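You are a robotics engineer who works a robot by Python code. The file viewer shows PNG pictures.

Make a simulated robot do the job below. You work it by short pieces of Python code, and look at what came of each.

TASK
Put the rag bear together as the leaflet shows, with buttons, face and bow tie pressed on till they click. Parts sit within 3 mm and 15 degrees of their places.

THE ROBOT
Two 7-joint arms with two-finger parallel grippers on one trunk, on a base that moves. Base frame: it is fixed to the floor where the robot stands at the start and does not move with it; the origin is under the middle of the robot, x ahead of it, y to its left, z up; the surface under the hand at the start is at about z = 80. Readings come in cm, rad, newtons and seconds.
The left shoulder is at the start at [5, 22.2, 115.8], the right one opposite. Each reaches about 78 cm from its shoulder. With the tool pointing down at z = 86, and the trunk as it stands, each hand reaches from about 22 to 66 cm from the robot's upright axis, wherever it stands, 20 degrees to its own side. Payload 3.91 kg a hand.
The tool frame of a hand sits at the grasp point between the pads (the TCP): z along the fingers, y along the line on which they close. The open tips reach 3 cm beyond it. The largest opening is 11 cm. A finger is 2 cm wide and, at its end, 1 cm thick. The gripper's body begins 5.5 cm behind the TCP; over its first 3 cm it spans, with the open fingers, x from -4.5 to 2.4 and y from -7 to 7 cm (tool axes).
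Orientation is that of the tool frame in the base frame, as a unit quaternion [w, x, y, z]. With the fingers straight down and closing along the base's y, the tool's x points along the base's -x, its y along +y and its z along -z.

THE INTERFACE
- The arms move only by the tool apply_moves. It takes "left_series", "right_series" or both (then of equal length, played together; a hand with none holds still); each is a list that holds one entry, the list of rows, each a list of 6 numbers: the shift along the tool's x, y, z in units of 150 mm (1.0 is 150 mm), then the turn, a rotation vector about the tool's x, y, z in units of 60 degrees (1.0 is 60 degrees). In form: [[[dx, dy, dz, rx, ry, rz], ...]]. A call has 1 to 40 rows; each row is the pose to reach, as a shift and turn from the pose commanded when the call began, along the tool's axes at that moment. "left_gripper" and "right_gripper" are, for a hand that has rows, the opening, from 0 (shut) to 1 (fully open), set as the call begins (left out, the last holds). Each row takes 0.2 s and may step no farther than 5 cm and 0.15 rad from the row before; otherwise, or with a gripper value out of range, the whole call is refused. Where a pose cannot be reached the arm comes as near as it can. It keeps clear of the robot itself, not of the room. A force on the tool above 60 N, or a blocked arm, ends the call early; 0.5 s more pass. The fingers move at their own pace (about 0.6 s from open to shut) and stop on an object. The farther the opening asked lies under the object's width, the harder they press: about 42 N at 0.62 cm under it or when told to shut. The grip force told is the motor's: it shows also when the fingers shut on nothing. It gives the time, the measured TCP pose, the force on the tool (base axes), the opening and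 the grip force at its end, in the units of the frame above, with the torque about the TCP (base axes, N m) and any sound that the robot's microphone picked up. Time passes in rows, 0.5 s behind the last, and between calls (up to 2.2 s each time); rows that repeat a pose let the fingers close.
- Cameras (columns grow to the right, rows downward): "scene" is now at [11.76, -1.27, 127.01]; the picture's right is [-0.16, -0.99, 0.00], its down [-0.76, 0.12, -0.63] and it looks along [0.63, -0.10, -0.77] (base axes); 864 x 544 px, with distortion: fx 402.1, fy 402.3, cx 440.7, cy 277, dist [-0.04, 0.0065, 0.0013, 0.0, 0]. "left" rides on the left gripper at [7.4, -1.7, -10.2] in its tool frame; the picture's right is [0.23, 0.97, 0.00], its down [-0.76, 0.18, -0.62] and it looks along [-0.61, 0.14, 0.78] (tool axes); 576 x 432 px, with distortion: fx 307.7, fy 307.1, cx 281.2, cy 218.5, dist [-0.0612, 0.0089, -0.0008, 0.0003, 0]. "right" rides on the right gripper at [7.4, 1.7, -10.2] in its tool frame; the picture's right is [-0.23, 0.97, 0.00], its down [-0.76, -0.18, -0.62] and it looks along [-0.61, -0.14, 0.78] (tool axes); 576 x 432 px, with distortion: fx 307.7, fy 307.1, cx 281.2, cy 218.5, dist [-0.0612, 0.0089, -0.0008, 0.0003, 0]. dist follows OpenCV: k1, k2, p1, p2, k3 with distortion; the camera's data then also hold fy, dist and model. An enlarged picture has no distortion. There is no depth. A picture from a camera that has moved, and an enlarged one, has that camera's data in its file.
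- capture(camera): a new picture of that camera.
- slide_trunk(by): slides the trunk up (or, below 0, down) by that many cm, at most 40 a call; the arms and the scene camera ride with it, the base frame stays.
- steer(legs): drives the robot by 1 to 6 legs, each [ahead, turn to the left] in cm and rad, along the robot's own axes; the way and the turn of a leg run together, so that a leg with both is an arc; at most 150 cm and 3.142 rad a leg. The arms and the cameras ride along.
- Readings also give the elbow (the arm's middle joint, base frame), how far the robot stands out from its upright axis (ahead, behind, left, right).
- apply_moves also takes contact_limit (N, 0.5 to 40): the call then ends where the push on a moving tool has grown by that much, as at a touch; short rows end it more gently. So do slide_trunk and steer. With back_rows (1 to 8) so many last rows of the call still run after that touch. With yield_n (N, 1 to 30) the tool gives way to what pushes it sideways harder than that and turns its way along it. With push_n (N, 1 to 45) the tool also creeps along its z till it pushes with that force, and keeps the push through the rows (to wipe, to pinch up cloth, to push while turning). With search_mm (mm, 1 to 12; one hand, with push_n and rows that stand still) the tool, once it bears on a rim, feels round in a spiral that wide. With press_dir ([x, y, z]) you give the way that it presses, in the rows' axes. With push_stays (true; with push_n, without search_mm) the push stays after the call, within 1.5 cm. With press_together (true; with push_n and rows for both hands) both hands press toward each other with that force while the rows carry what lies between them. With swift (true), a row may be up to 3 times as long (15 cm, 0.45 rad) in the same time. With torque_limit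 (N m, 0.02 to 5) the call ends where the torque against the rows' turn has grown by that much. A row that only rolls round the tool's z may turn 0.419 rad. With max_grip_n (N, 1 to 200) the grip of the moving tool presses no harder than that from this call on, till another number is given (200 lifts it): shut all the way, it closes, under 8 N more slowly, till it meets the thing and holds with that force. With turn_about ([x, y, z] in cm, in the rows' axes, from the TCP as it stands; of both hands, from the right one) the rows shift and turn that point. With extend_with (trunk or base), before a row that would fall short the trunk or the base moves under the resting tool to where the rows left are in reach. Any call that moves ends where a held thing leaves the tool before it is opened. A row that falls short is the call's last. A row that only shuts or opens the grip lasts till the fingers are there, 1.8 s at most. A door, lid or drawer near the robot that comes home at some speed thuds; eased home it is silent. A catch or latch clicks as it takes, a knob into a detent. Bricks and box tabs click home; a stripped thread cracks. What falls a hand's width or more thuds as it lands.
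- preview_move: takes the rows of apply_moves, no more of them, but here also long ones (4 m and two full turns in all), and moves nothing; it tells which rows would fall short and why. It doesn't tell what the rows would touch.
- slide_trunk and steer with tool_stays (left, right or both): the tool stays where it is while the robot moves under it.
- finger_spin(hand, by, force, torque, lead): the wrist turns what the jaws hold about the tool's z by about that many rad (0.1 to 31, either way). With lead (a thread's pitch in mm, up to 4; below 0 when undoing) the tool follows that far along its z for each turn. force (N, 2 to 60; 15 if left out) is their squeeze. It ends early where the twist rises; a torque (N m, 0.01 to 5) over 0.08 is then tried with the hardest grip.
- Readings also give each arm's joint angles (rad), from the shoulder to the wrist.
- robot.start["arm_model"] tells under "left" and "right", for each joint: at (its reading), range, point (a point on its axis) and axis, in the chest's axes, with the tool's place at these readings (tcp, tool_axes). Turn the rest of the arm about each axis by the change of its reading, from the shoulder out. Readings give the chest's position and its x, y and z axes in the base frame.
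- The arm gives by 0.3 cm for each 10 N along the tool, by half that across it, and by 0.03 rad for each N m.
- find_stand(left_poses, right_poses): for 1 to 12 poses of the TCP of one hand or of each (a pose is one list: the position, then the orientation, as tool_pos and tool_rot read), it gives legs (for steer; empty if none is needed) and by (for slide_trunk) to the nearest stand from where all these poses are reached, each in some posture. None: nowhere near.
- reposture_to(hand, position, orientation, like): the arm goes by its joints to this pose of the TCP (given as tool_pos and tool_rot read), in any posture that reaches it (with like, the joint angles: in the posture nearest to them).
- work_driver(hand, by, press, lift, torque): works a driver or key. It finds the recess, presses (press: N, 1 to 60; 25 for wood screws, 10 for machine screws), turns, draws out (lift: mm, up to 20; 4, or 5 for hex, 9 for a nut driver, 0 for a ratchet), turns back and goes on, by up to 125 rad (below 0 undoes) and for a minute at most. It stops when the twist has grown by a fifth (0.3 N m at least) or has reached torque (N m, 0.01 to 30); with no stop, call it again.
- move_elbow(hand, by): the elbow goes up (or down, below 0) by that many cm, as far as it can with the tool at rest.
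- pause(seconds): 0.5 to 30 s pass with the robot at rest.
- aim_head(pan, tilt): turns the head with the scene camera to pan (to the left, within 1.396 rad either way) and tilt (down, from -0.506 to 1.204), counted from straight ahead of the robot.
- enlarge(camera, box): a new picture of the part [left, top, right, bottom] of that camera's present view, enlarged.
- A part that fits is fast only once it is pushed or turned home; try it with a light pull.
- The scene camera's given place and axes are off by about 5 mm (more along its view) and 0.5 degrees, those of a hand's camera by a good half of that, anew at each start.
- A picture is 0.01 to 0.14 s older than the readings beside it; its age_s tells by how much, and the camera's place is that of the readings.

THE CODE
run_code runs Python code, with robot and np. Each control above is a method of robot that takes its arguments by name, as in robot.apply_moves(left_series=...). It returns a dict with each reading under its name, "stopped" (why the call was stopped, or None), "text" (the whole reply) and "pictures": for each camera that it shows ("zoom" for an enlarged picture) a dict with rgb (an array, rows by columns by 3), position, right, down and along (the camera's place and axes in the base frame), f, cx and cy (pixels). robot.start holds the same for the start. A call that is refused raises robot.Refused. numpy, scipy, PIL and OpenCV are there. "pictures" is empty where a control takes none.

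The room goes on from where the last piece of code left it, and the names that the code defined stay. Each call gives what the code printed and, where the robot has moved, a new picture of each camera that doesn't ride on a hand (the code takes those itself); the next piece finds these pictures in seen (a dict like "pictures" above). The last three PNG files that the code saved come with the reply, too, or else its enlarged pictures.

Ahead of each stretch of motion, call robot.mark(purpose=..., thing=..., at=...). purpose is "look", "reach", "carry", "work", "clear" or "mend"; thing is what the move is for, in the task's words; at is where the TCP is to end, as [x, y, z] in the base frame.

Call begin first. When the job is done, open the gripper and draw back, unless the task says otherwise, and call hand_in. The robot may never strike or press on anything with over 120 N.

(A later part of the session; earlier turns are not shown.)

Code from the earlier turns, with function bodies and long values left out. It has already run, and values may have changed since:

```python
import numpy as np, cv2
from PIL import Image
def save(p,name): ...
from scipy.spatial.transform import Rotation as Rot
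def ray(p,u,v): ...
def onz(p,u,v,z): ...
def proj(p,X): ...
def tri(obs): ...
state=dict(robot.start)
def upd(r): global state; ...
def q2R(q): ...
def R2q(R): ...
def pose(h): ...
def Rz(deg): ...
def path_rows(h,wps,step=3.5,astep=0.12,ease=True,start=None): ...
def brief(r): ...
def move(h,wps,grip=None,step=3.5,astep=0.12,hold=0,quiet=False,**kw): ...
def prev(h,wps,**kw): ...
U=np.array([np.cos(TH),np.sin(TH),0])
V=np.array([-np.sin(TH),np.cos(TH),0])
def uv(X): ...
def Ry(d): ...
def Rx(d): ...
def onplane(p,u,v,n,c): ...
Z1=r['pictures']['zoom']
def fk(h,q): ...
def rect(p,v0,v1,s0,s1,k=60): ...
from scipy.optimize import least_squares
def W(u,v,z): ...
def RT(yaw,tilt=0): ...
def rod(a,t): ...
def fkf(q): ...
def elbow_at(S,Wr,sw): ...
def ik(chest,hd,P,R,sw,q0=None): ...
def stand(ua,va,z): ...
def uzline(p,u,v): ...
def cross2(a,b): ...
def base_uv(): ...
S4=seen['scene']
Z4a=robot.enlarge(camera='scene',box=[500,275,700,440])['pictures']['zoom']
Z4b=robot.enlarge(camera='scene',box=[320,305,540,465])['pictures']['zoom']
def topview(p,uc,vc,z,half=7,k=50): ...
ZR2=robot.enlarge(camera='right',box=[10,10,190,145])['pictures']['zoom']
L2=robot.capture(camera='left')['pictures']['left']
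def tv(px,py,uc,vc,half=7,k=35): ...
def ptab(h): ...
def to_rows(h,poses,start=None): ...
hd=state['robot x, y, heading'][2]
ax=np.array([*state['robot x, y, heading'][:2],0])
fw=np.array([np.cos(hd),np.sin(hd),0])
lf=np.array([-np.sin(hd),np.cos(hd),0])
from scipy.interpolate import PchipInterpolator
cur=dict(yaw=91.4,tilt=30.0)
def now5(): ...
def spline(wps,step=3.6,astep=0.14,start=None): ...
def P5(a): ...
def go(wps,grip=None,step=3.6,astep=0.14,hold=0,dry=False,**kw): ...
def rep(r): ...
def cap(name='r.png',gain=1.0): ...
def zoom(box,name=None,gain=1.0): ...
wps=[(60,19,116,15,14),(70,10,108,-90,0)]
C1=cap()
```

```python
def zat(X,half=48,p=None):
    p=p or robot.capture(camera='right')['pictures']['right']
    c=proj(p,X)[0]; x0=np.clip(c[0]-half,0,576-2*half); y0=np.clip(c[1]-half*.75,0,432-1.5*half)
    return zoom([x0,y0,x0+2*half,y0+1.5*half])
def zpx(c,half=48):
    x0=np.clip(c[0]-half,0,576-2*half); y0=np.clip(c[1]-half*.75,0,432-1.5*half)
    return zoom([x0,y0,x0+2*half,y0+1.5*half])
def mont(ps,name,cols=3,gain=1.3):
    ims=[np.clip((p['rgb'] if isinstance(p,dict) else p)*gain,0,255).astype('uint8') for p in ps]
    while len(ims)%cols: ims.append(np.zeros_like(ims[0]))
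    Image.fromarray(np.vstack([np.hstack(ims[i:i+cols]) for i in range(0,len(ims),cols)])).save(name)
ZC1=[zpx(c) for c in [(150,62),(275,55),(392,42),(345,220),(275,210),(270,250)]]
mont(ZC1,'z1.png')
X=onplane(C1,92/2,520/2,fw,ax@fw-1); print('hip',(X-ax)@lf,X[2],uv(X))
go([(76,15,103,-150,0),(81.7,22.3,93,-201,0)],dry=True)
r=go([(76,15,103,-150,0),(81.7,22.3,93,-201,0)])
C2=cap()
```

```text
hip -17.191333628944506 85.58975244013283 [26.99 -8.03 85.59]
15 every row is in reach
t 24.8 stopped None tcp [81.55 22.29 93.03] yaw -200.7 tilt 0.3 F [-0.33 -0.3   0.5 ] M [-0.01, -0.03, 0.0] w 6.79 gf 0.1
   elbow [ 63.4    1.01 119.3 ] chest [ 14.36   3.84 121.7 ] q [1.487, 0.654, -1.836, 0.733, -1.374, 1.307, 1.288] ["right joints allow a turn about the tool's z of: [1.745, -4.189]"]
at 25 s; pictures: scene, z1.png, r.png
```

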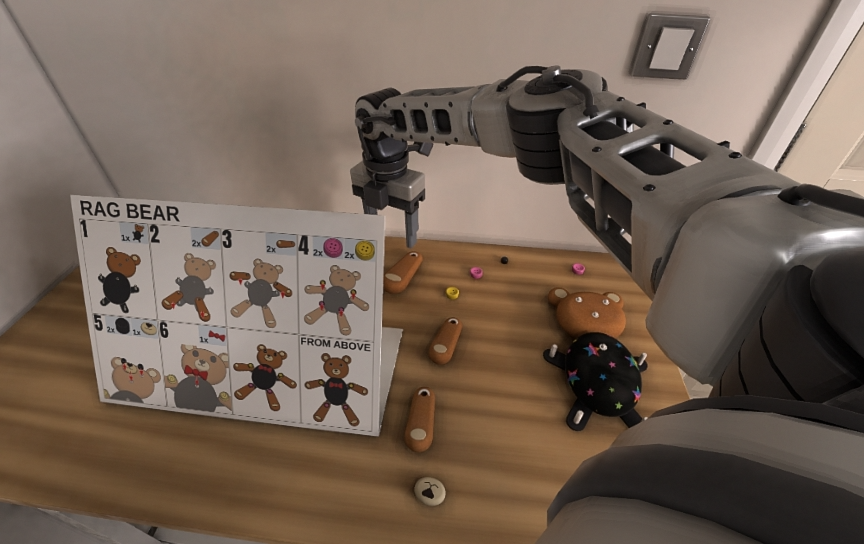

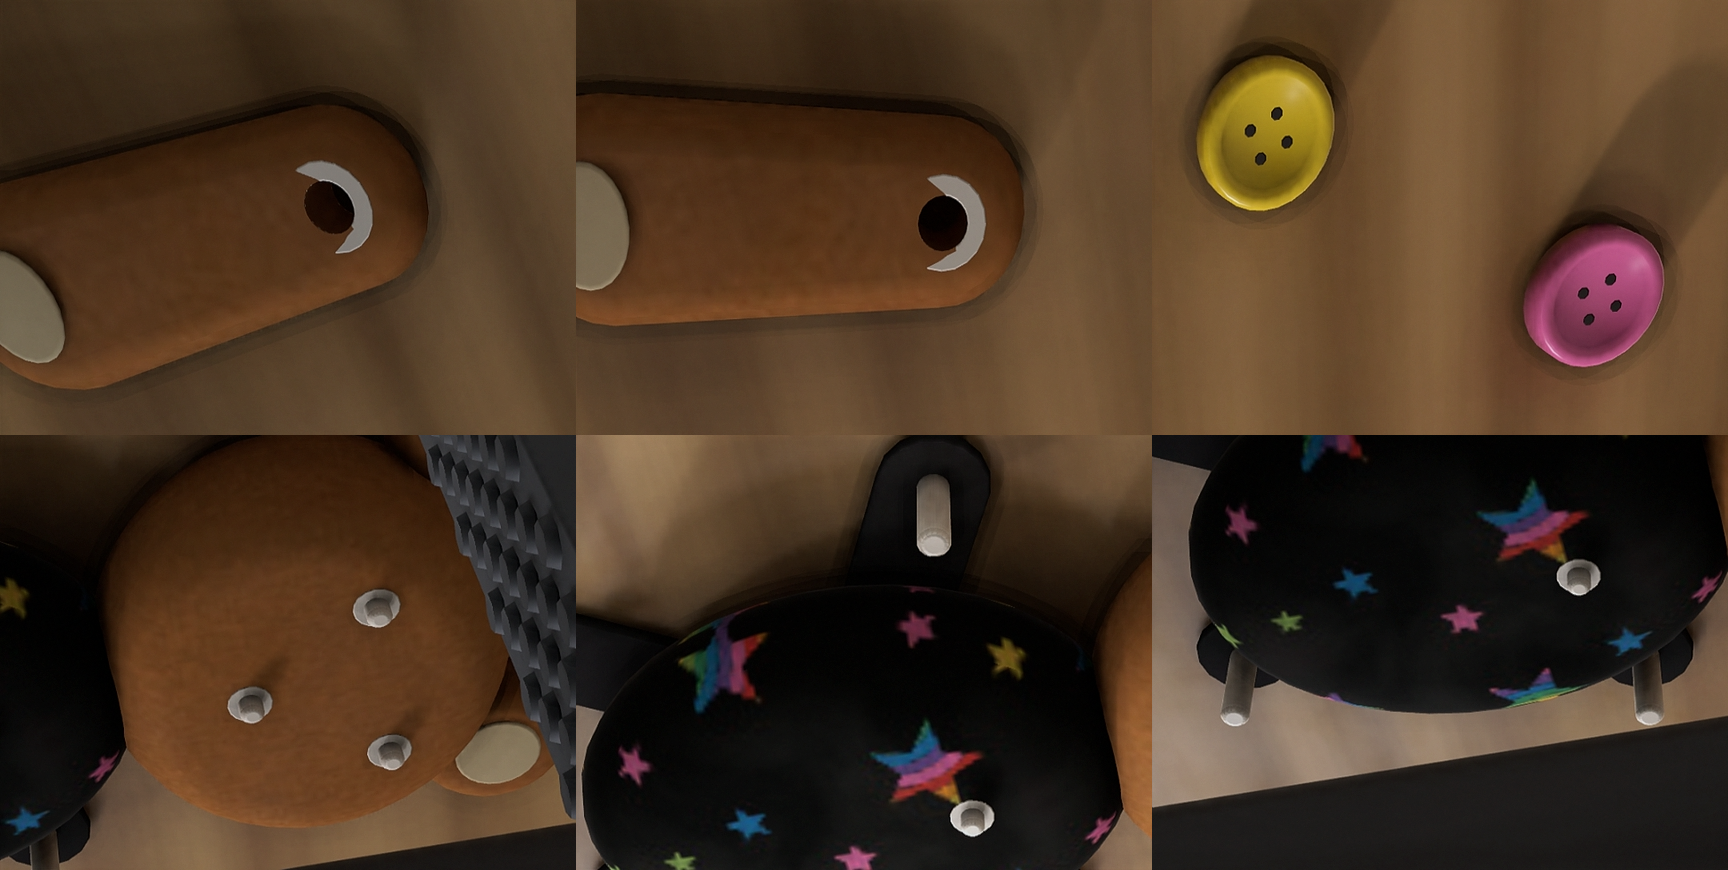

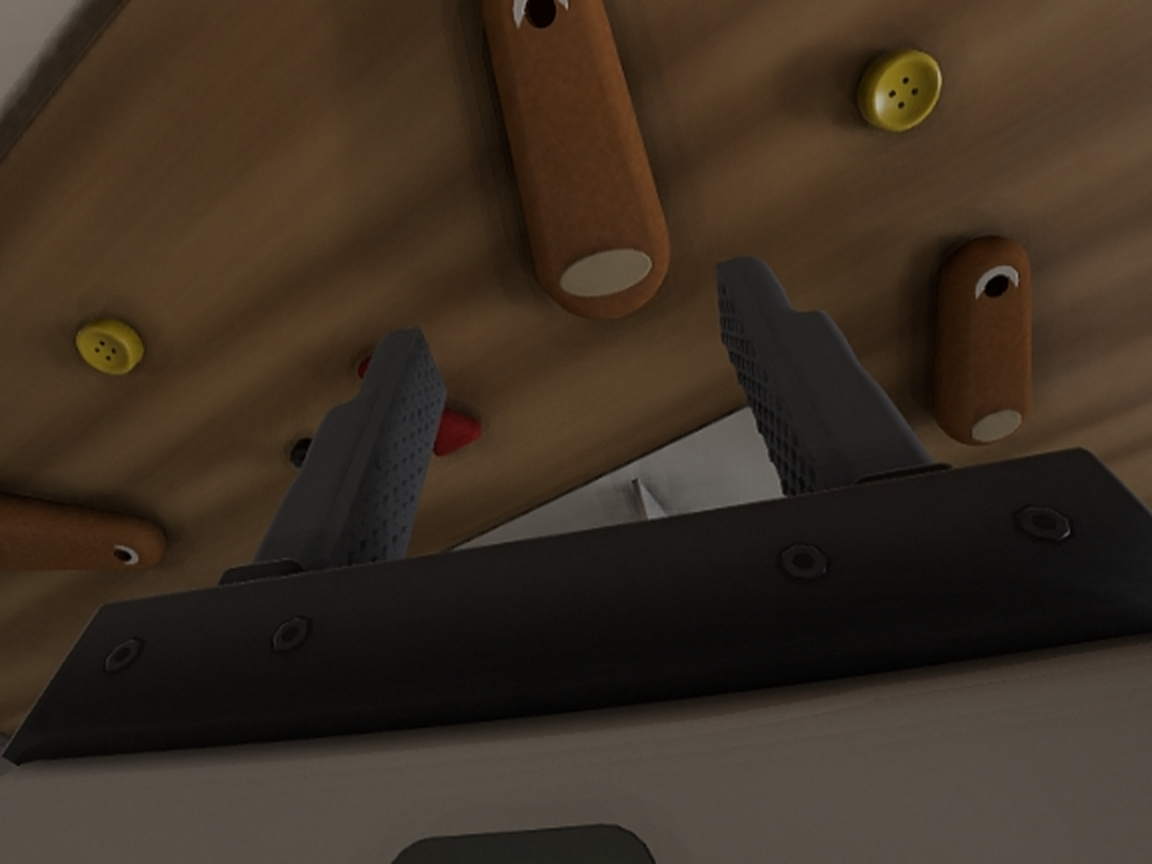

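```python
ZC2=[zpx(c) for c in [(270,20),(303,136),(450,45),(498,142),(55,174),(55,270),(205,185),(365,150),(235,215)]]
mont(ZC2,'z1.png',gain=1.6)
Image.fromarray(np.clip(topview(C2,82.5,22,82.3,8,50)*1.6,0,255).astype('uint8')).save('z2.png')
```

```text
at 25 s; pictures: z1.png, z2.png
```

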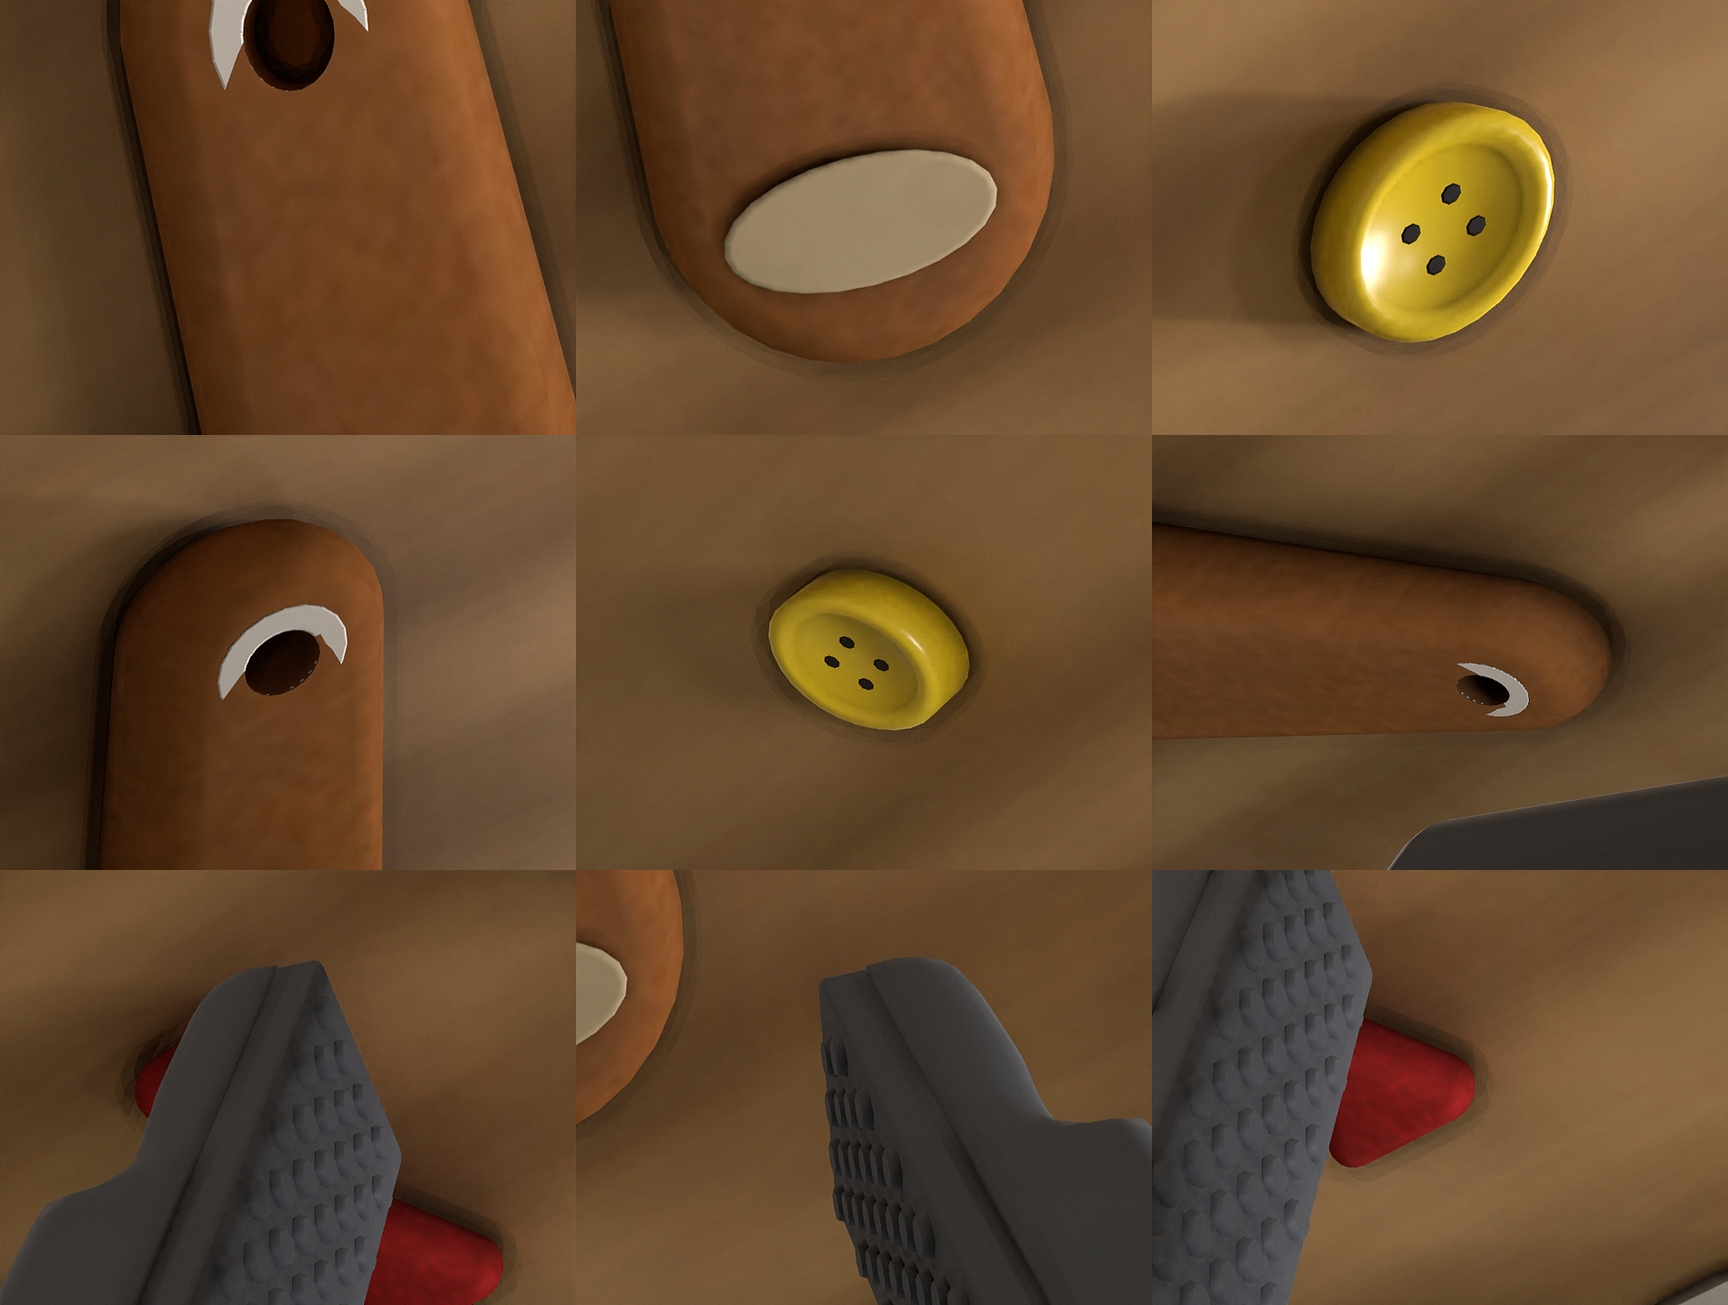

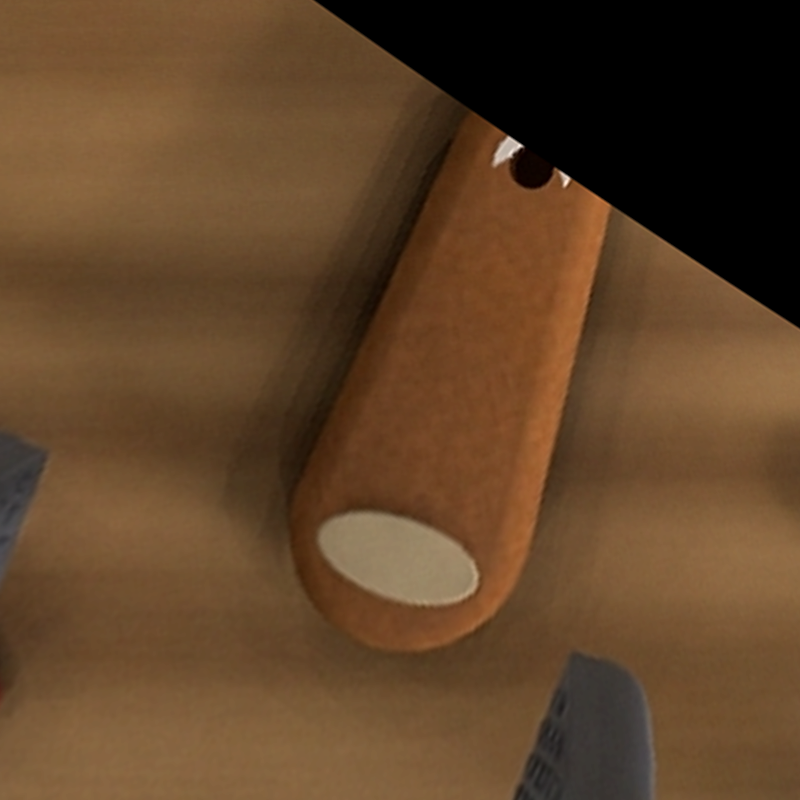

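```python
OBS=[]  # (name, picture, u, v, cam, sigma_px)
def ob(n,p,u,v,cam='r',s=None): OBS.append((n,p,u,v,cam,s))
ob('armA_h',ZC1[0],329,207); ob('armB_h',ZC1[1],366,223); ob('yel1',ZC1[2],116.25,135.75); ob('pink1',ZC1[2],447.5,299)
ob('eyeL',ZC1[3],379,186); ob('muzS',ZC1[3],252,282); ob('eyeR',ZC1[3],392,329); ob('shL',ZC1[4],358,110); ob('tieS',ZC1[5],427,154)
ob('hipR',ZC1[5],83,283); ob('shR',ZC1[5],498,282)
ob('legB_h',ZC2[0],289,38); ob('legB_p',ZC2[1],285,221); ob('yel1',ZC2[2],291.5,229); ob('armB_h',ZC2[3],282,227); ob('yel2',ZC2[4],280.5,228); ob('legX_h',ZC2[5],331,255)
ob('yel2',ZR2,198.5/2,177.5*435/864); ob('legX_p',ZR2,761/2,699*435/864)
def z1(px,py): return (575.5-px/2, 434.5-py*435/864)
ob('yel2',Z1,*z1(576,228)); ob('legB_h',Z1,*z1(1007,378)); ob('legB_p',Z1,*z1(808,437)); ob('yel1',Z1,*z1(1103,633)); ob('armB_h',Z1,*z1(964,791))
for n,(u,v) in dict(eyeL=(357,77),muzS=(412,126),eyeR=(447,84),tieS=(438,231),shL=(276,232),shR=(572,260),hipL=(363,450)).items(): ob(n,Z4a,u,v,'s')
ob('armA_h',Z4b,412,301,'s'); ob('armB_h',Z4b,510,59,'s')
CAL=dict(r=np.zeros(6),s=np.zeros(6))
def corr(p,cam='r',c=None):
    c=CAL[cam] if c is None else c
    Rm=np.c_[p['right'],p['down'],p['along']]; q=dict(p); q['position']=np.array(p['position'])+Rm@c[:3]
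    R2_=Rm@Rot.from_rotvec(c[3:]).as_matrix(); q['right'],q['down'],q['along']=R2_[:,0],R2_[:,1],R2_[:,2]; return q
def rayc(p,u,v):
    o,d=ray(p,u,v); Rm=np.c_[p['right'],p['down'],p['along']]; return Rm,np.linalg.solve(Rm,d)
FOBS=[(ZC2[6],320,92,+1,-1,6.79),(ZC2[6],401,290,-1,-1,6.79),(ZC2[7],244,110,+1,+1,6.79)]
def intool(p,u,v,zt,cam=True):
    q=corr(p) if cam else p; o,d=ray(q,u,v); t,R=p['tool']; o=R.inv().apply(o-t); d=R.inv().apply(d); return o+d*(zt-o[2])/d[2]
for p,u,v,sx,sy,w in FOBS: print('finger nominal',intool(p,u,v,3.0,False))
PTS={}
def ba(usef=True,show=True):
    names=sorted({o[0] for o in OBS if sum(1 for k in OBS if k[0]==o[0])>1})
    ob_=[o for o in OBS if o[0] in names]; pre=[rayc(o[1],o[2],o[3]) for o in ob_]
    X0=np.array([tri([(o[1],o[2],o[3]) for o in ob_ if o[0]==n])[0] for n in names])
    def f(x,det=False):
        c=dict(r=x[:6],s=x[6:12]); X=x[14:].reshape(-1,3); res=[]; Rc={k:Rot.from_rotvec(c[k][3:]).as_matrix() for k in c}; out=[]
        for o,(Rm,dc) in zip(ob_,pre):
            pos=o[1]['position']+Rm@c[o[4]][:3]; d=Rm@Rc[o[4]]@dc; d/=np.linalg.norm(d); e=X[names.index(o[0])]-pos; L=e@d; e=e-L*d
            res+=list(e/(o[5] or (0.03+0.0012*L))); out.append((o[0],o[4],round(float(np.linalg.norm(e)),2)))
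        if usef:
            for p,u,v,sx,sy,w in FOBS:
                q=corr(p,'r',c['r']); oo,d=ray(q,u,v); t,R=p['tool']; e=t+R.apply([sx*x[12],sy*w/2,x[13]])-oo; res+=list((e-(e@d)*d)/0.04)
        res+=list(x[:3]/0.25)+list(x[3:6]/0.005)+list(x[6:9]/0.5)+list(x[9:12]/0.009)+[(x[12]-0.9)/0.2,(x[13]-3.0)/0.1]
        return out if det else np.array(res)
    s=least_squares(f,np.r_[np.zeros(12),0.9,3.0,X0.ravel()],loss='soft_l1')
    CAL['r'],CAL['s']=s.x[:6],s.x[6:12]
    for n,X in zip(names,s.x[14:].reshape(-1,3)): PTS[n]=uv(X)
    if show:
        print('r',s.x[:3],np.degrees(s.x[3:6]),'s',s.x[6:9],np.degrees(s.x[9:12]),'finger',s.x[12:14]); print([o for o in f(s.x,True) if o[2]>0.08])
        for n in names: print(n,PTS[n])
ba()
```

```text
finger nominal [ 1.11 -3.28  3.  ]
finger nominal [-0.87 -3.3   3.  ]
finger nominal [1.11 3.76 3.  ]
r [-0.19  0.07  0.43] [ 0.04  0.06 -0.12] s [ 0.24 -0.01 -0.03] [-0.07  0.22 -0.14] finger [0.97 2.99]
[]
armA_h [56.45 13.3  81.43]
armB_h [70.5  10.27 81.62]
eyeL [ 76.02 -11.06  84.38]
eyeR [ 76.02 -15.72  84.36]
legB_h [86.98 19.72 81.64]
legB_p [79.34 22.25 82.39]
muzS [ 72.82 -13.4   84.33]
shL [66.63 -6.3  82.51]
shR [ 66.58 -20.43  82.47]
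tieS [ 65.99 -13.43  84.48]
yel1 [78.67 11.13 80.64]
yel2 [87.72 42.12 80.68]
at 25 s; pictures: none, as the robot has not moved
```

```python
h=PTS['legB_h'][:2]; pd=PTS['legB_p'][:2]; dv=(pd-h)/np.linalg.norm(pd-h); yawB=np.degrees(np.arctan2(dv[1],dv[0]))-360
g=h+3.9*dv; print(g,yawB)
robot.mark(purpose='reach',thing='first leg',at=list(W(g[0],g[1],83.45)))
r=upd(robot.slide_trunk(by=-6)); rep(r)
go([(g[0],g[1],85.6,yawB,0),(g[0],g[1],83.45,yawB,0)],step=1.5,dry=True)
r=go([(g[0],g[1],85.6,yawB,0),(g[0],g[1],83.45,yawB,0)],step=1.5)
C3=cap(gain=1.5)
```

```text
[83.27 20.95] -198.3624033528738
t 26.2 stopped None tcp [81.53 22.32 87.29] yaw -200.6 tilt 0.4 F [0.33 0.3  0.  ] M [0.01, 0.01, -0.04] w 6.79 gf 0.1
   elbow [ 63.18   0.92 113.48] chest [ 14.44   3.9  115.81] q [1.497, 0.656, -1.855, 0.742, -1.361, 1.302, 1.288] []
5 every row is in reach
t 27.6 stopped None tcp [83.48 21.12 84.92] yaw -198.6 tilt 1.3 F [ 1.34 -0.37 26.5 ] M [-0.84, 0.82, 0.11] w 6.78 gf 0.1
   elbow [ 62.07   3.73 110.94] chest [ 14.2    3.75 115.76] q [1.408, 0.548, -1.829, 0.452, -1.33, 1.319, 1.075] ["right joints allow a turn about the tool's z of: [1.92, -4.014]"]
at 28 s; pictures: scene, r.png
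```

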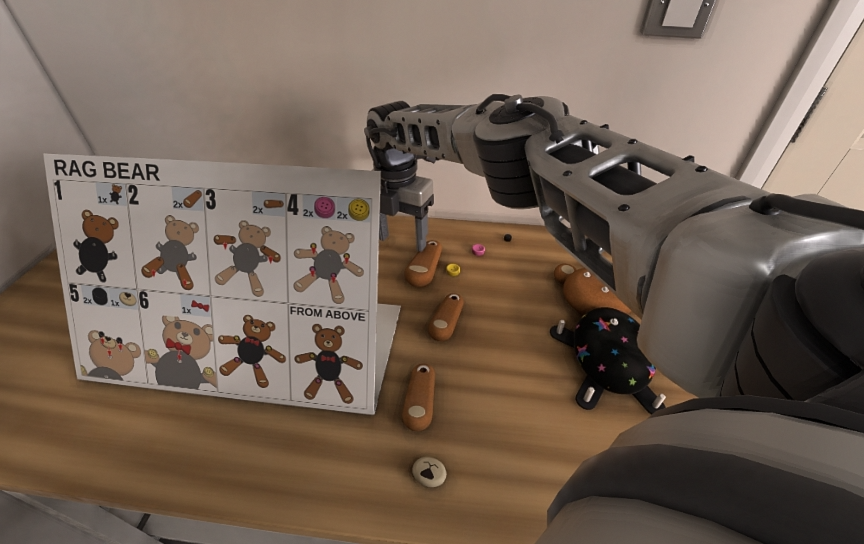

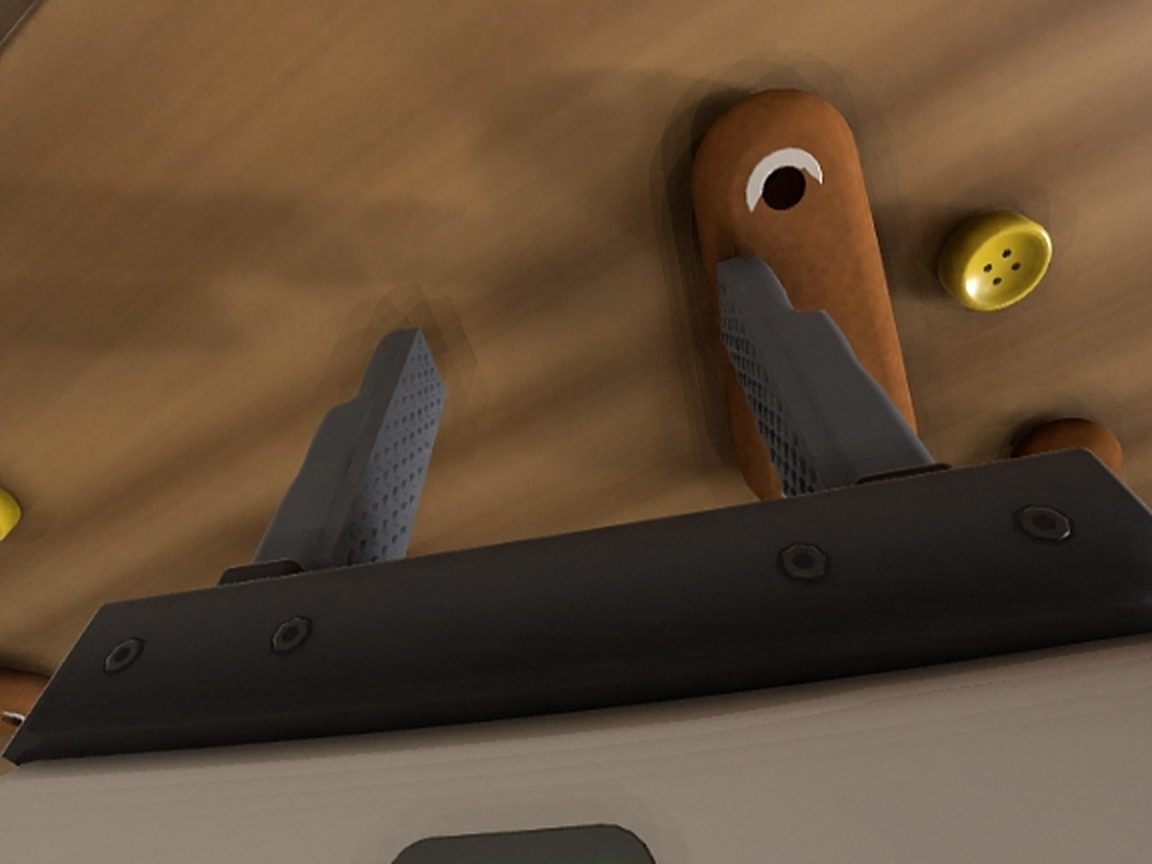

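```python
S5=seen['scene']
S5c=corr(S5,'s'); S4c=corr(S4,'s'); C3c=corr(C3)
print('leg hole now',uv(onz(C3c,784/2,188/2,81.64)),uv(onz(S5c,435,245,81.64)),'pad',uv(onz(S5c,420,269,82.4)))
print('yel1',uv(onz(C3c,1002/2,267/2,80.64)),uv(onz(S5c,454,268,80.64)))
print('leaflet corners S4',[uv(onz(S4c,u,v,z)) for u,v,z in [(383,216,106.5),(72,196,106.5),(380,435,80),(101,402,80),(404,330,80)]])
print('leaflet corners S5',[uv(onz(S5c,u,v,z)) for u,v,z in [(379,172,106.5),(44,153,106.5),(375,414,80),(78,378,80),(401,306,80)]])
print(r['text'])
A=spline([(g[0],g[1],85.6,yawB,0),(g[0],g[1],83.45,yawB,0)],step=1.5,start=np.array([81.53,22.32,87.29,-201,0])); print(np.array(A))
save(robot.enlarge(camera='scene',box=[340,170,520,300])['pictures']['zoom'],'z1.png')
```

```text
leg hole now [83.8  15.47 81.64] [83.72 14.92 81.64] pad [75.91 16.55 82.4 ]
yel1 [78.63 11.12 80.64] [78.82 10.93 80.64]
leaflet corners S4 [array([ 65.05,  18.92, 106.5 ]), array([ 65.31,  61.53, 106.5 ]), array([50.26, 18.67, 80.  ]), array([50.05, 61.76, 80.  ]), array([69.25, 18.64, 80.  ])]
leaflet corners S5 [array([ 64.68,  18.72, 106.5 ]), array([ 65.55,  61.82, 106.5 ]), array([50.08, 18.66, 80.  ]), array([50.22, 61.8 , 80.  ]), array([69.23, 18.77, 80.  ])]
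time_s: 27.6
left_tool_pos: [25.7, 42.5, 108.15]
left_tool_rot: [0.0, 0.71, 0.704, 0.0]
left_ft_force: [1.2, -0.1, 0.0]
left_moment: [-0.03, 0.0, 0.01]
left_grip_width: 10.98
left_finger_force: 0.0
left_joint angles: [1.819, 1.265, -1.422, 2.164, 1.857, -1.845, -1.237]
left_elbow: [-0.81, 50.26, 118.91]
right_tool_pos: [86.1, -1.21, 84.92]
right_tool_rot: [0.011, 0.957, -0.289, -0.002]
right_ft_force: [1.2, -0.7, 26.5]
right_moment: [-0.84, 0.82, 0.11]
right_grip_width: 6.78
right_finger_force: 0.1
right_joint angles: [1.408, 0.548, -1.829, 0.452, -1.33, 1.319, 1.075]
right_elbow: [60.92, -12.46, 110.94]
right joints allow a turn about the tool's z of: [1.92, -4.014]
trunk travel left (down, up): [-40.1, 8.2]
robot x, y, heading: [15.09, 0.0, 0.601]
stands out: [64.2, 29.3, 56.6, 50.9]
chest position: [14.69, -0.05, 115.76]
chest axes: [[0.8252, 0.5649, 0.0023], [-0.5649, 0.8252, -0.0018], [-0.0029, 0.0001, 1.0]]
head pan, tilt: [-0.75, 0.749]
[[  82.     21.95   87.08 -200.29    0.  ]
 [  82.87   21.26   86.46 -198.97    0.  ]
 [  83.27   20.95   85.36 -198.36    0.  ]
 [  83.27   20.95   84.09 -198.36    0.  ]
 [  83.27   20.95   83.45 -198.36    0.  ]]
at 28 s; pictures: z1.png
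```

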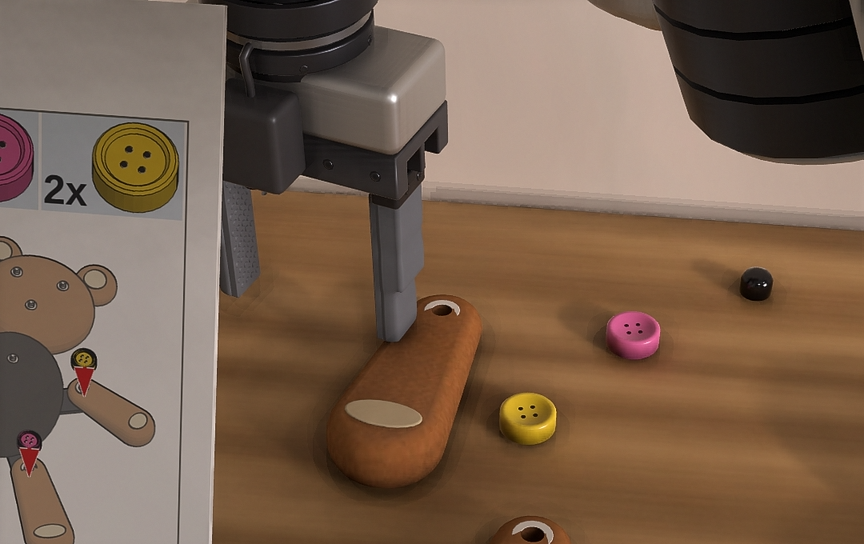

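```python
robot.mark(purpose='mend',thing='first leg',at=list(W(80.6,15.9,87.5)))
r=go([(83.3,20.8,88.0,-198,0),(80.6,15.9,89.0,-190,0)],step=2.2)
C4=cap(gain=1.5)
Zt=zoom([200,20,480,230])
Image.fromarray(np.clip(topview(corr(Zt),80,14.5,81.6,7,60)*1.6,0,255).astype('uint8')).save('z2.png')
```

```text
t 29.4 stopped None tcp [80.5  15.76 87.22] yaw -189.7 tilt 1.2 F [-0.5   1.11 -1.5 ] M [-0.02, 0.02, 0.01] w 6.78 gf 0.0
   elbow [ 64.49  -7.08 114.48] chest [ 14.41   3.86 115.75] q [1.538, 0.939, -1.868, 1.121, -1.442, 1.25, 1.196] ["right joints allow a turn about the tool's z of: [1.745, -4.189]"]
at 29 s; pictures: scene, r.png, z2.png
```

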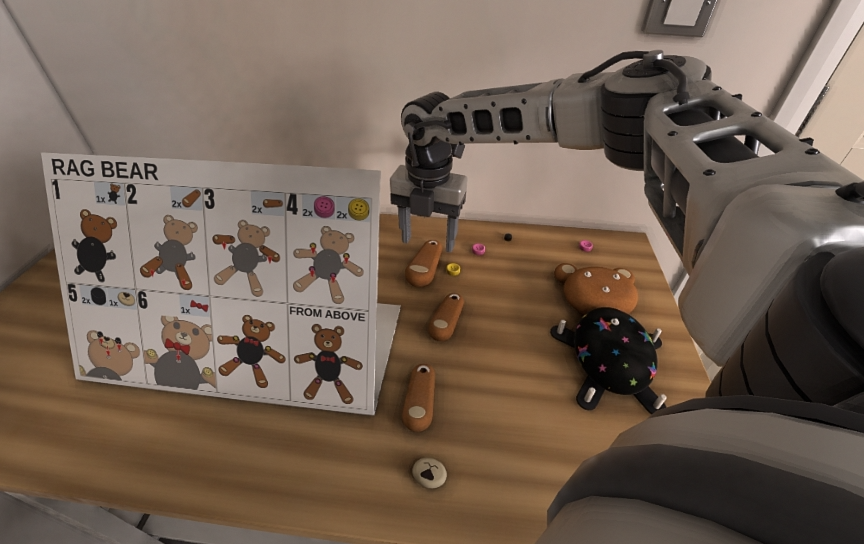

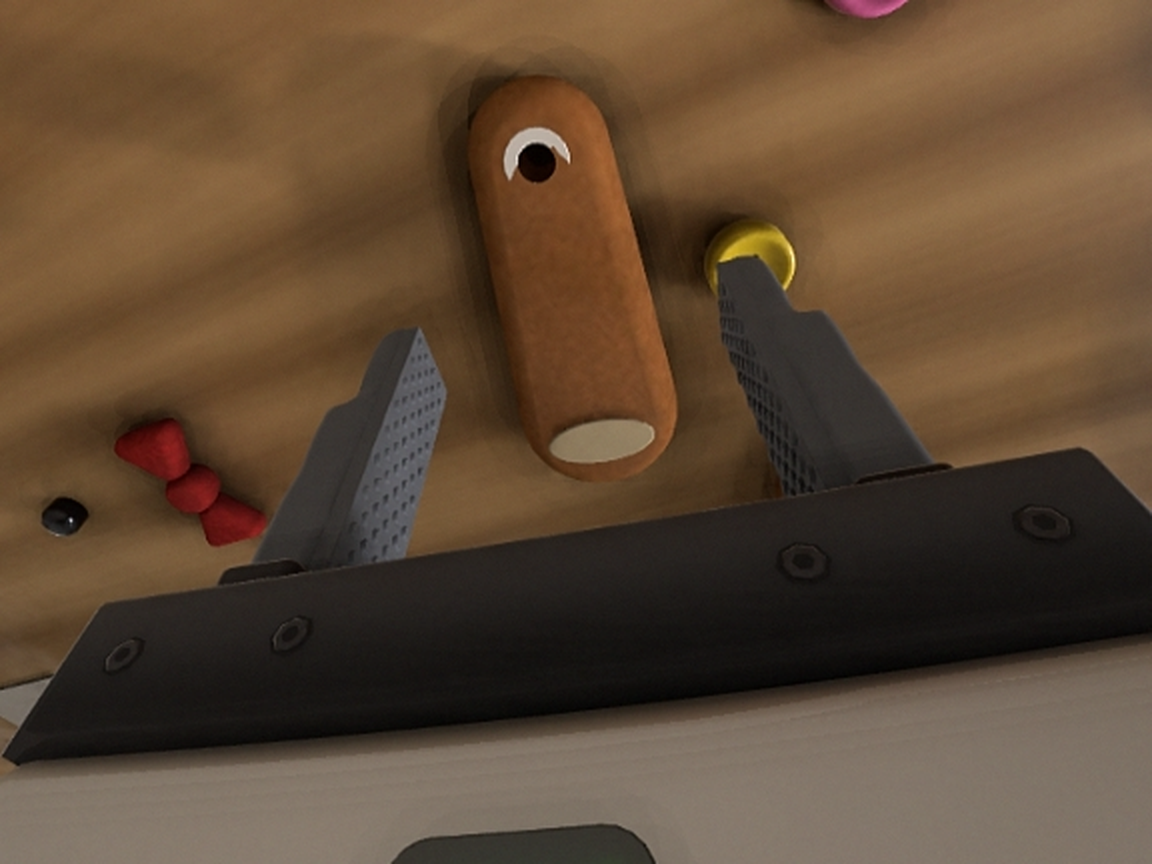

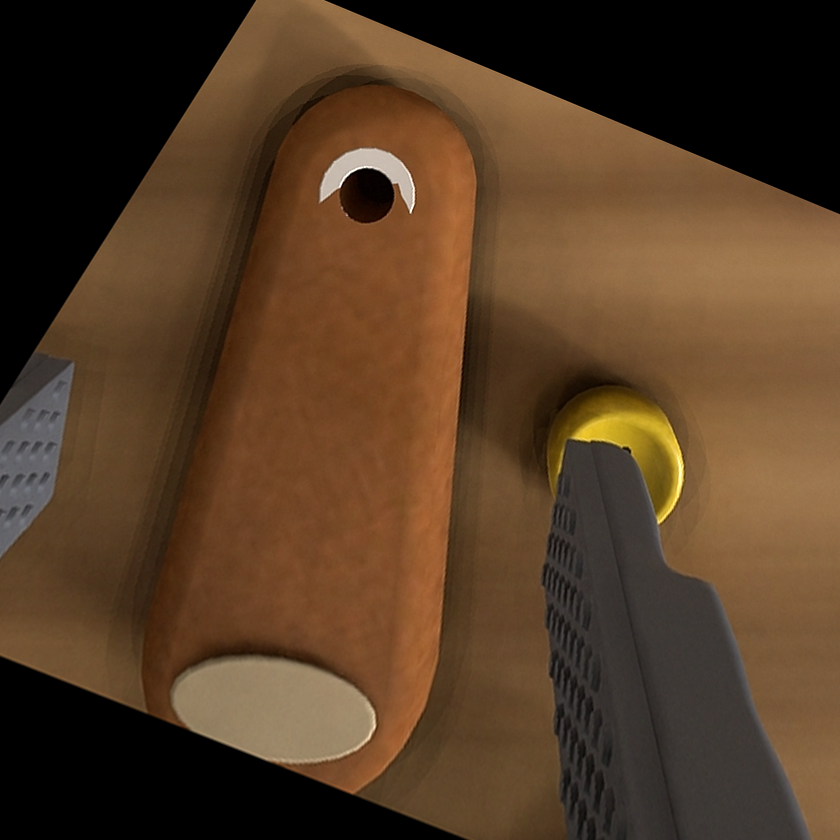

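```python
C4c=corr(C4)
h=uv(onz(C4c,536.5/2-.25,162/2-.25,81.64))[:2]; pd=uv(onz(C4c,602/2-.25,440.5/2-.25,82.39))[:2]; dv=(pd-h)/np.linalg.norm(pd-h); yawB=np.degrees(np.arctan2(dv[1],dv[0]))-360
g=h+3.1*dv; print(h,pd,g,yawB)
Ztie=zpx((75,240),60); 
robot.mark(purpose='reach',thing='first leg',at=list(W(g[0],g[1],83.4)))
r=go([(g[0],g[1],86.2,yawB,0),(g[0],g[1],83.4,yawB,0)],step=1.0,grip=5.05/11,contact_limit=5)
C5=cap(gain=1.5)
```

```text
[83.78 15.38] [75.81 16.72] [80.73 15.89] -189.50621658331391
t 31.4 stopped None tcp [80.7  15.9  83.44] yaw -189.7 tilt 0.2 F [-0.25  0.55  0.4 ] M [0.02, -0.01, 0.04] w 5.09 gf 0.1
   elbow [ 64.24  -5.29 112.69] chest [ 14.41   3.86 115.75] q [1.449, 0.876, -1.866, 1.014, -1.426, 1.203, 1.154] ["right joints allow a turn about the tool's z of: [1.745, -4.014]"]
at 31 s; pictures: scene, r.png
```

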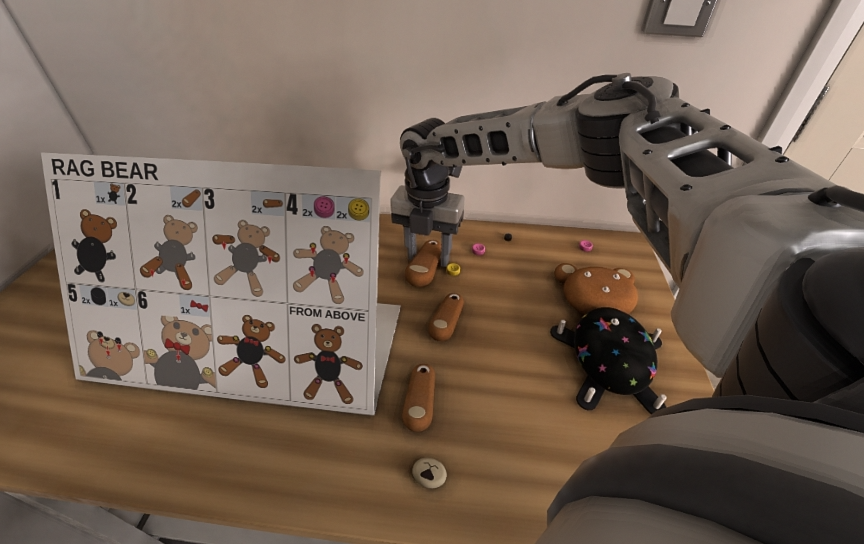

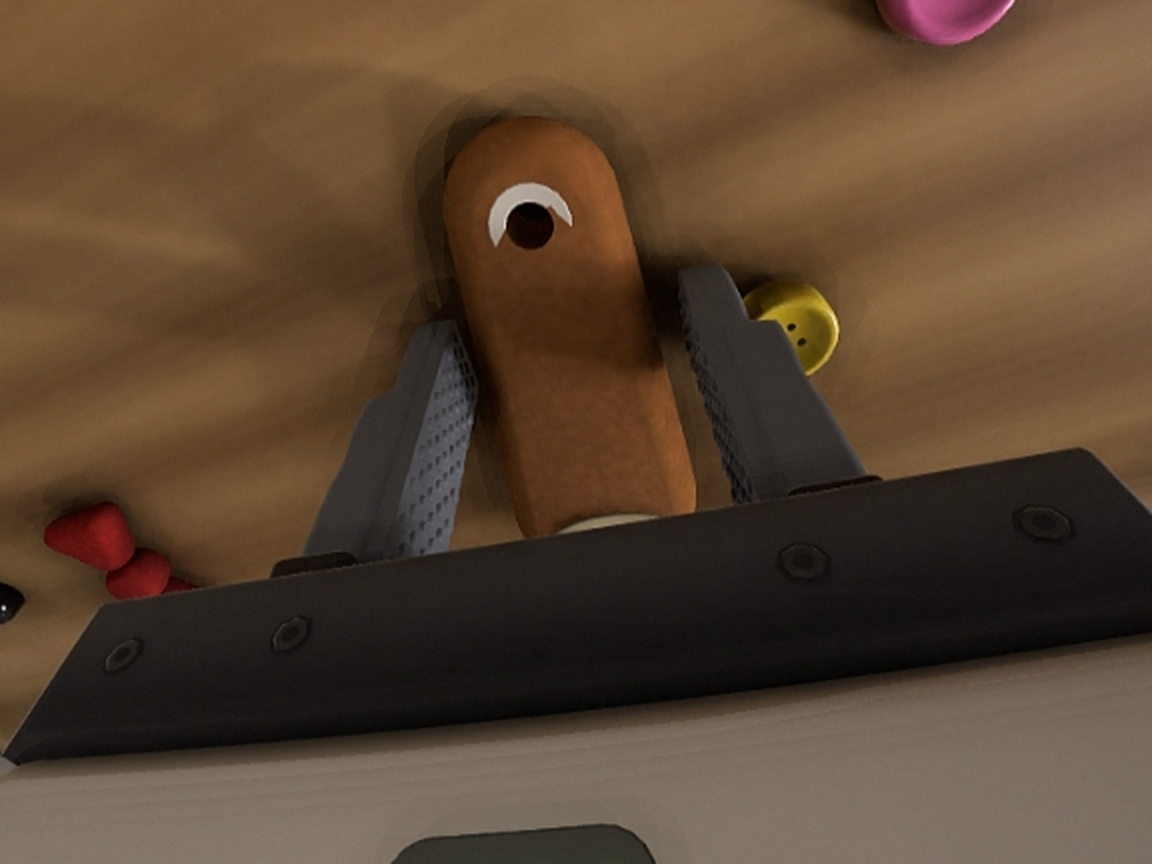

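```python
def grip(w,n=1,**kw):
    r=upd(robot.apply_moves(right_series=[[[0,0,0,0,0,0]]*n],right_gripper=w/11.,**kw)); rep(r); return r
PTS['hipR']=uv(onz(corr(ZC1[5]),83,283,82.5)); PTS['hipL']=uv(onz(corr(Z4a,'s'),363,450,82.5)); print(PTS['hipR'],PTS['hipL'])
r=grip(0,max_grip_n=25)
Zh=zpx((265,112)); 
print('hole in tool',intool(Zh,288,217,1.8))
mont([Zh],'z1.png',cols=1,gain=1.5)
wps=[(80.5,15.8,87.5,-189.5,0),(72,9,93,-180,0),(56,-8,92,-160,0),(48.3,-20.5,88,-150,0)]
go(wps,dry=True)
```

```text
[ 55.35 -17.86  82.5 ] [55.3  -8.89 82.5 ]
t 32.2 stopped None tcp [80.7  15.9  83.44] yaw -189.7 tilt 0.2 F [ 0.11 -0.8   0.3 ] M [0.0, -0.01, 0.01] w 3.95 gf 22.5
   elbow [ 64.24  -5.29 112.69] chest [ 14.41   3.86 115.75] q [1.449, 0.876, -1.866, 1.014, -1.426, 1.203, 1.154] ["right joints allow a turn about the tool's z of: [1.745, -4.014]"]
hole in tool [ 3.35 -0.03  1.8 ]
17 right hand would fall short: row 13, 14, 15, 16, 17 (row 13: joint 4 at its end (1 is at the shoulder); short by 2.4 cm and 0.035 rad; the last pose is in reach with the trunk moved by 5.0 cm; with extend_with the robot looks for a place from which the rows are in reach)
at 32 s; pictures: scene, z1.png
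```

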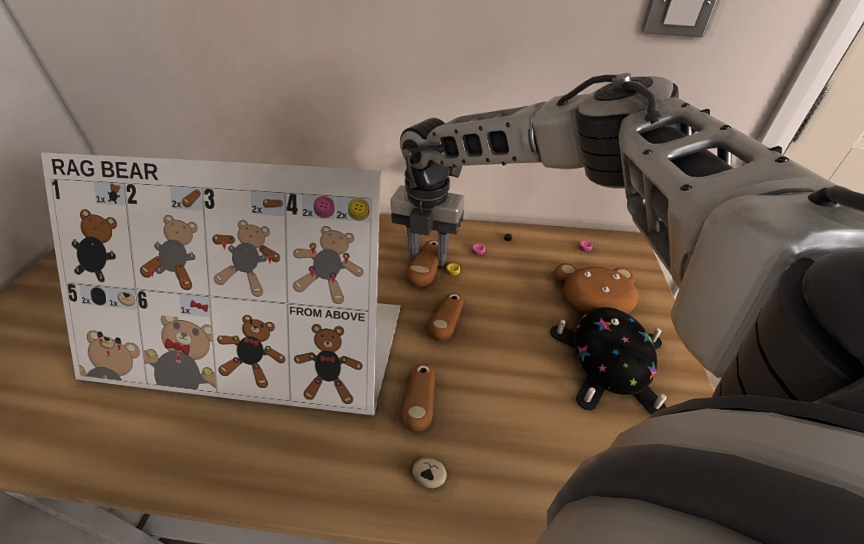

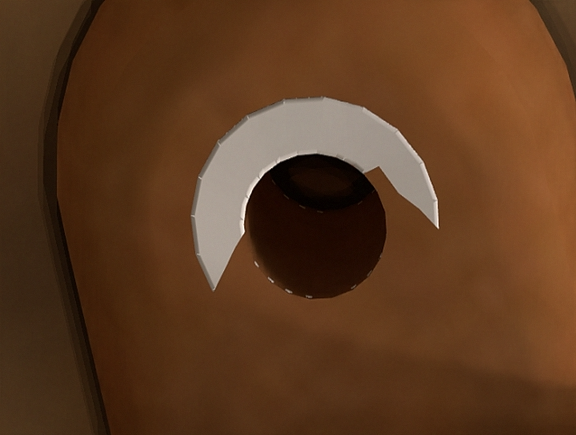

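```python
q=np.array(state['right_joint angles'])
for j4 in (2.513,2.4,2.3,0.035):
    q[3]=j4; t,R,pts=fkf(q); print(j4,np.linalg.norm(pts[5]-pts[1]))
hl=intool(Zh,316,226,1.8); print('hole in tool',hl)
def tcp_for(X,off,yaw,tilt=0):  # TCP (table frame) that puts tool point off at X (table frame)
    return uv(W(*X)-RT(yaw,tilt).apply(off))
T=tcp_for(PTS['hipR'],hl,-150); print(T)
wps=[(80.5,15.8,87.5,-189.5,0),(73,6,92,-180,0),(61,-13,91.5,-160,0),(51.6,-21.5,87.5,-150,0)]
go(wps,dry=True)
go(wps+[(T[0],T[1],87,-150,0),(T[0],T[1],83.5,-150,0)],dry=True)
```

```text
2.513 21.928563728511122
2.4 24.965390036724294
2.3 27.587262608756884
0.035 58.617283086861406
hole in tool [3.25 0.13 1.8 ]
[ 52.47 -19.38  84.3 ]
16 every row is in reach
18 every row is in reach
at 32 s; pictures: scene
```

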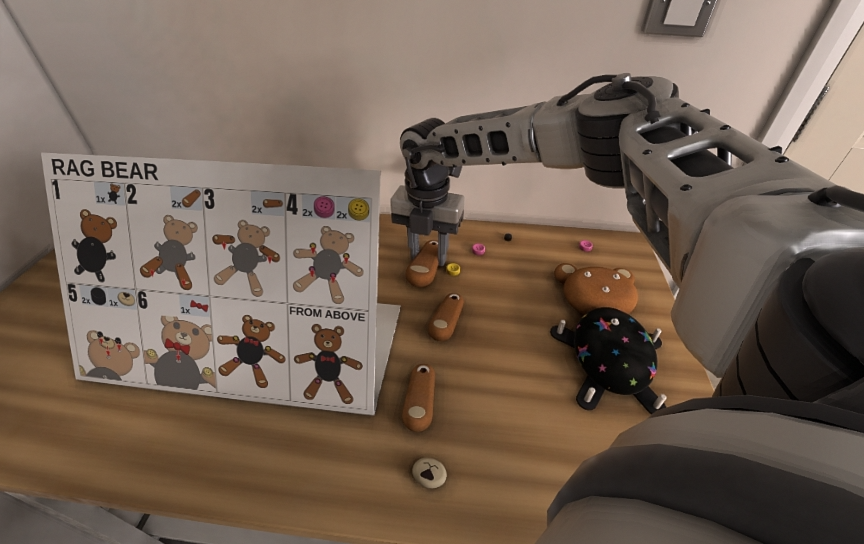

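```python
robot.mark(purpose='carry',thing='first leg',at=list(W(T[0],T[1],83.7)))
wps=[(80.5,15.8,87.5,-189.5,0),(73,6,92,-180,0),(61,-13,91.5,-160,0),(50.8,-20.4,87.6,-150,0)]
go(wps,dry=True)
r=go(wps)
C6=cap(gain=1.5)
ZC6=[zpx((265,112)),zat(W(*PTS['hipR']),p=corr(C6)),zat(W(*PTS['hipL']),p=corr(C6))]; mont(ZC6,'z1.png')
```

```text
16 every row is in reach
t 35.9 stopped None tcp [ 50.88 -20.44  87.37] yaw -149.9 tilt 0.2 F [-0.13 -1.07  0.1 ] M [0.01, -0.01, -0.02] w 3.95 gf 22.4
   elbow [ 33.14 -35.58 123.6 ] chest [ 14.45   3.75 115.91] q [1.213, 2.564, -1.995, 2.456, -1.876, 0.949, 0.262] ["right joints allow a turn about the tool's z of: [2.618, -4.538]"]
at 36 s; pictures: scene, r.png, z1.png
```

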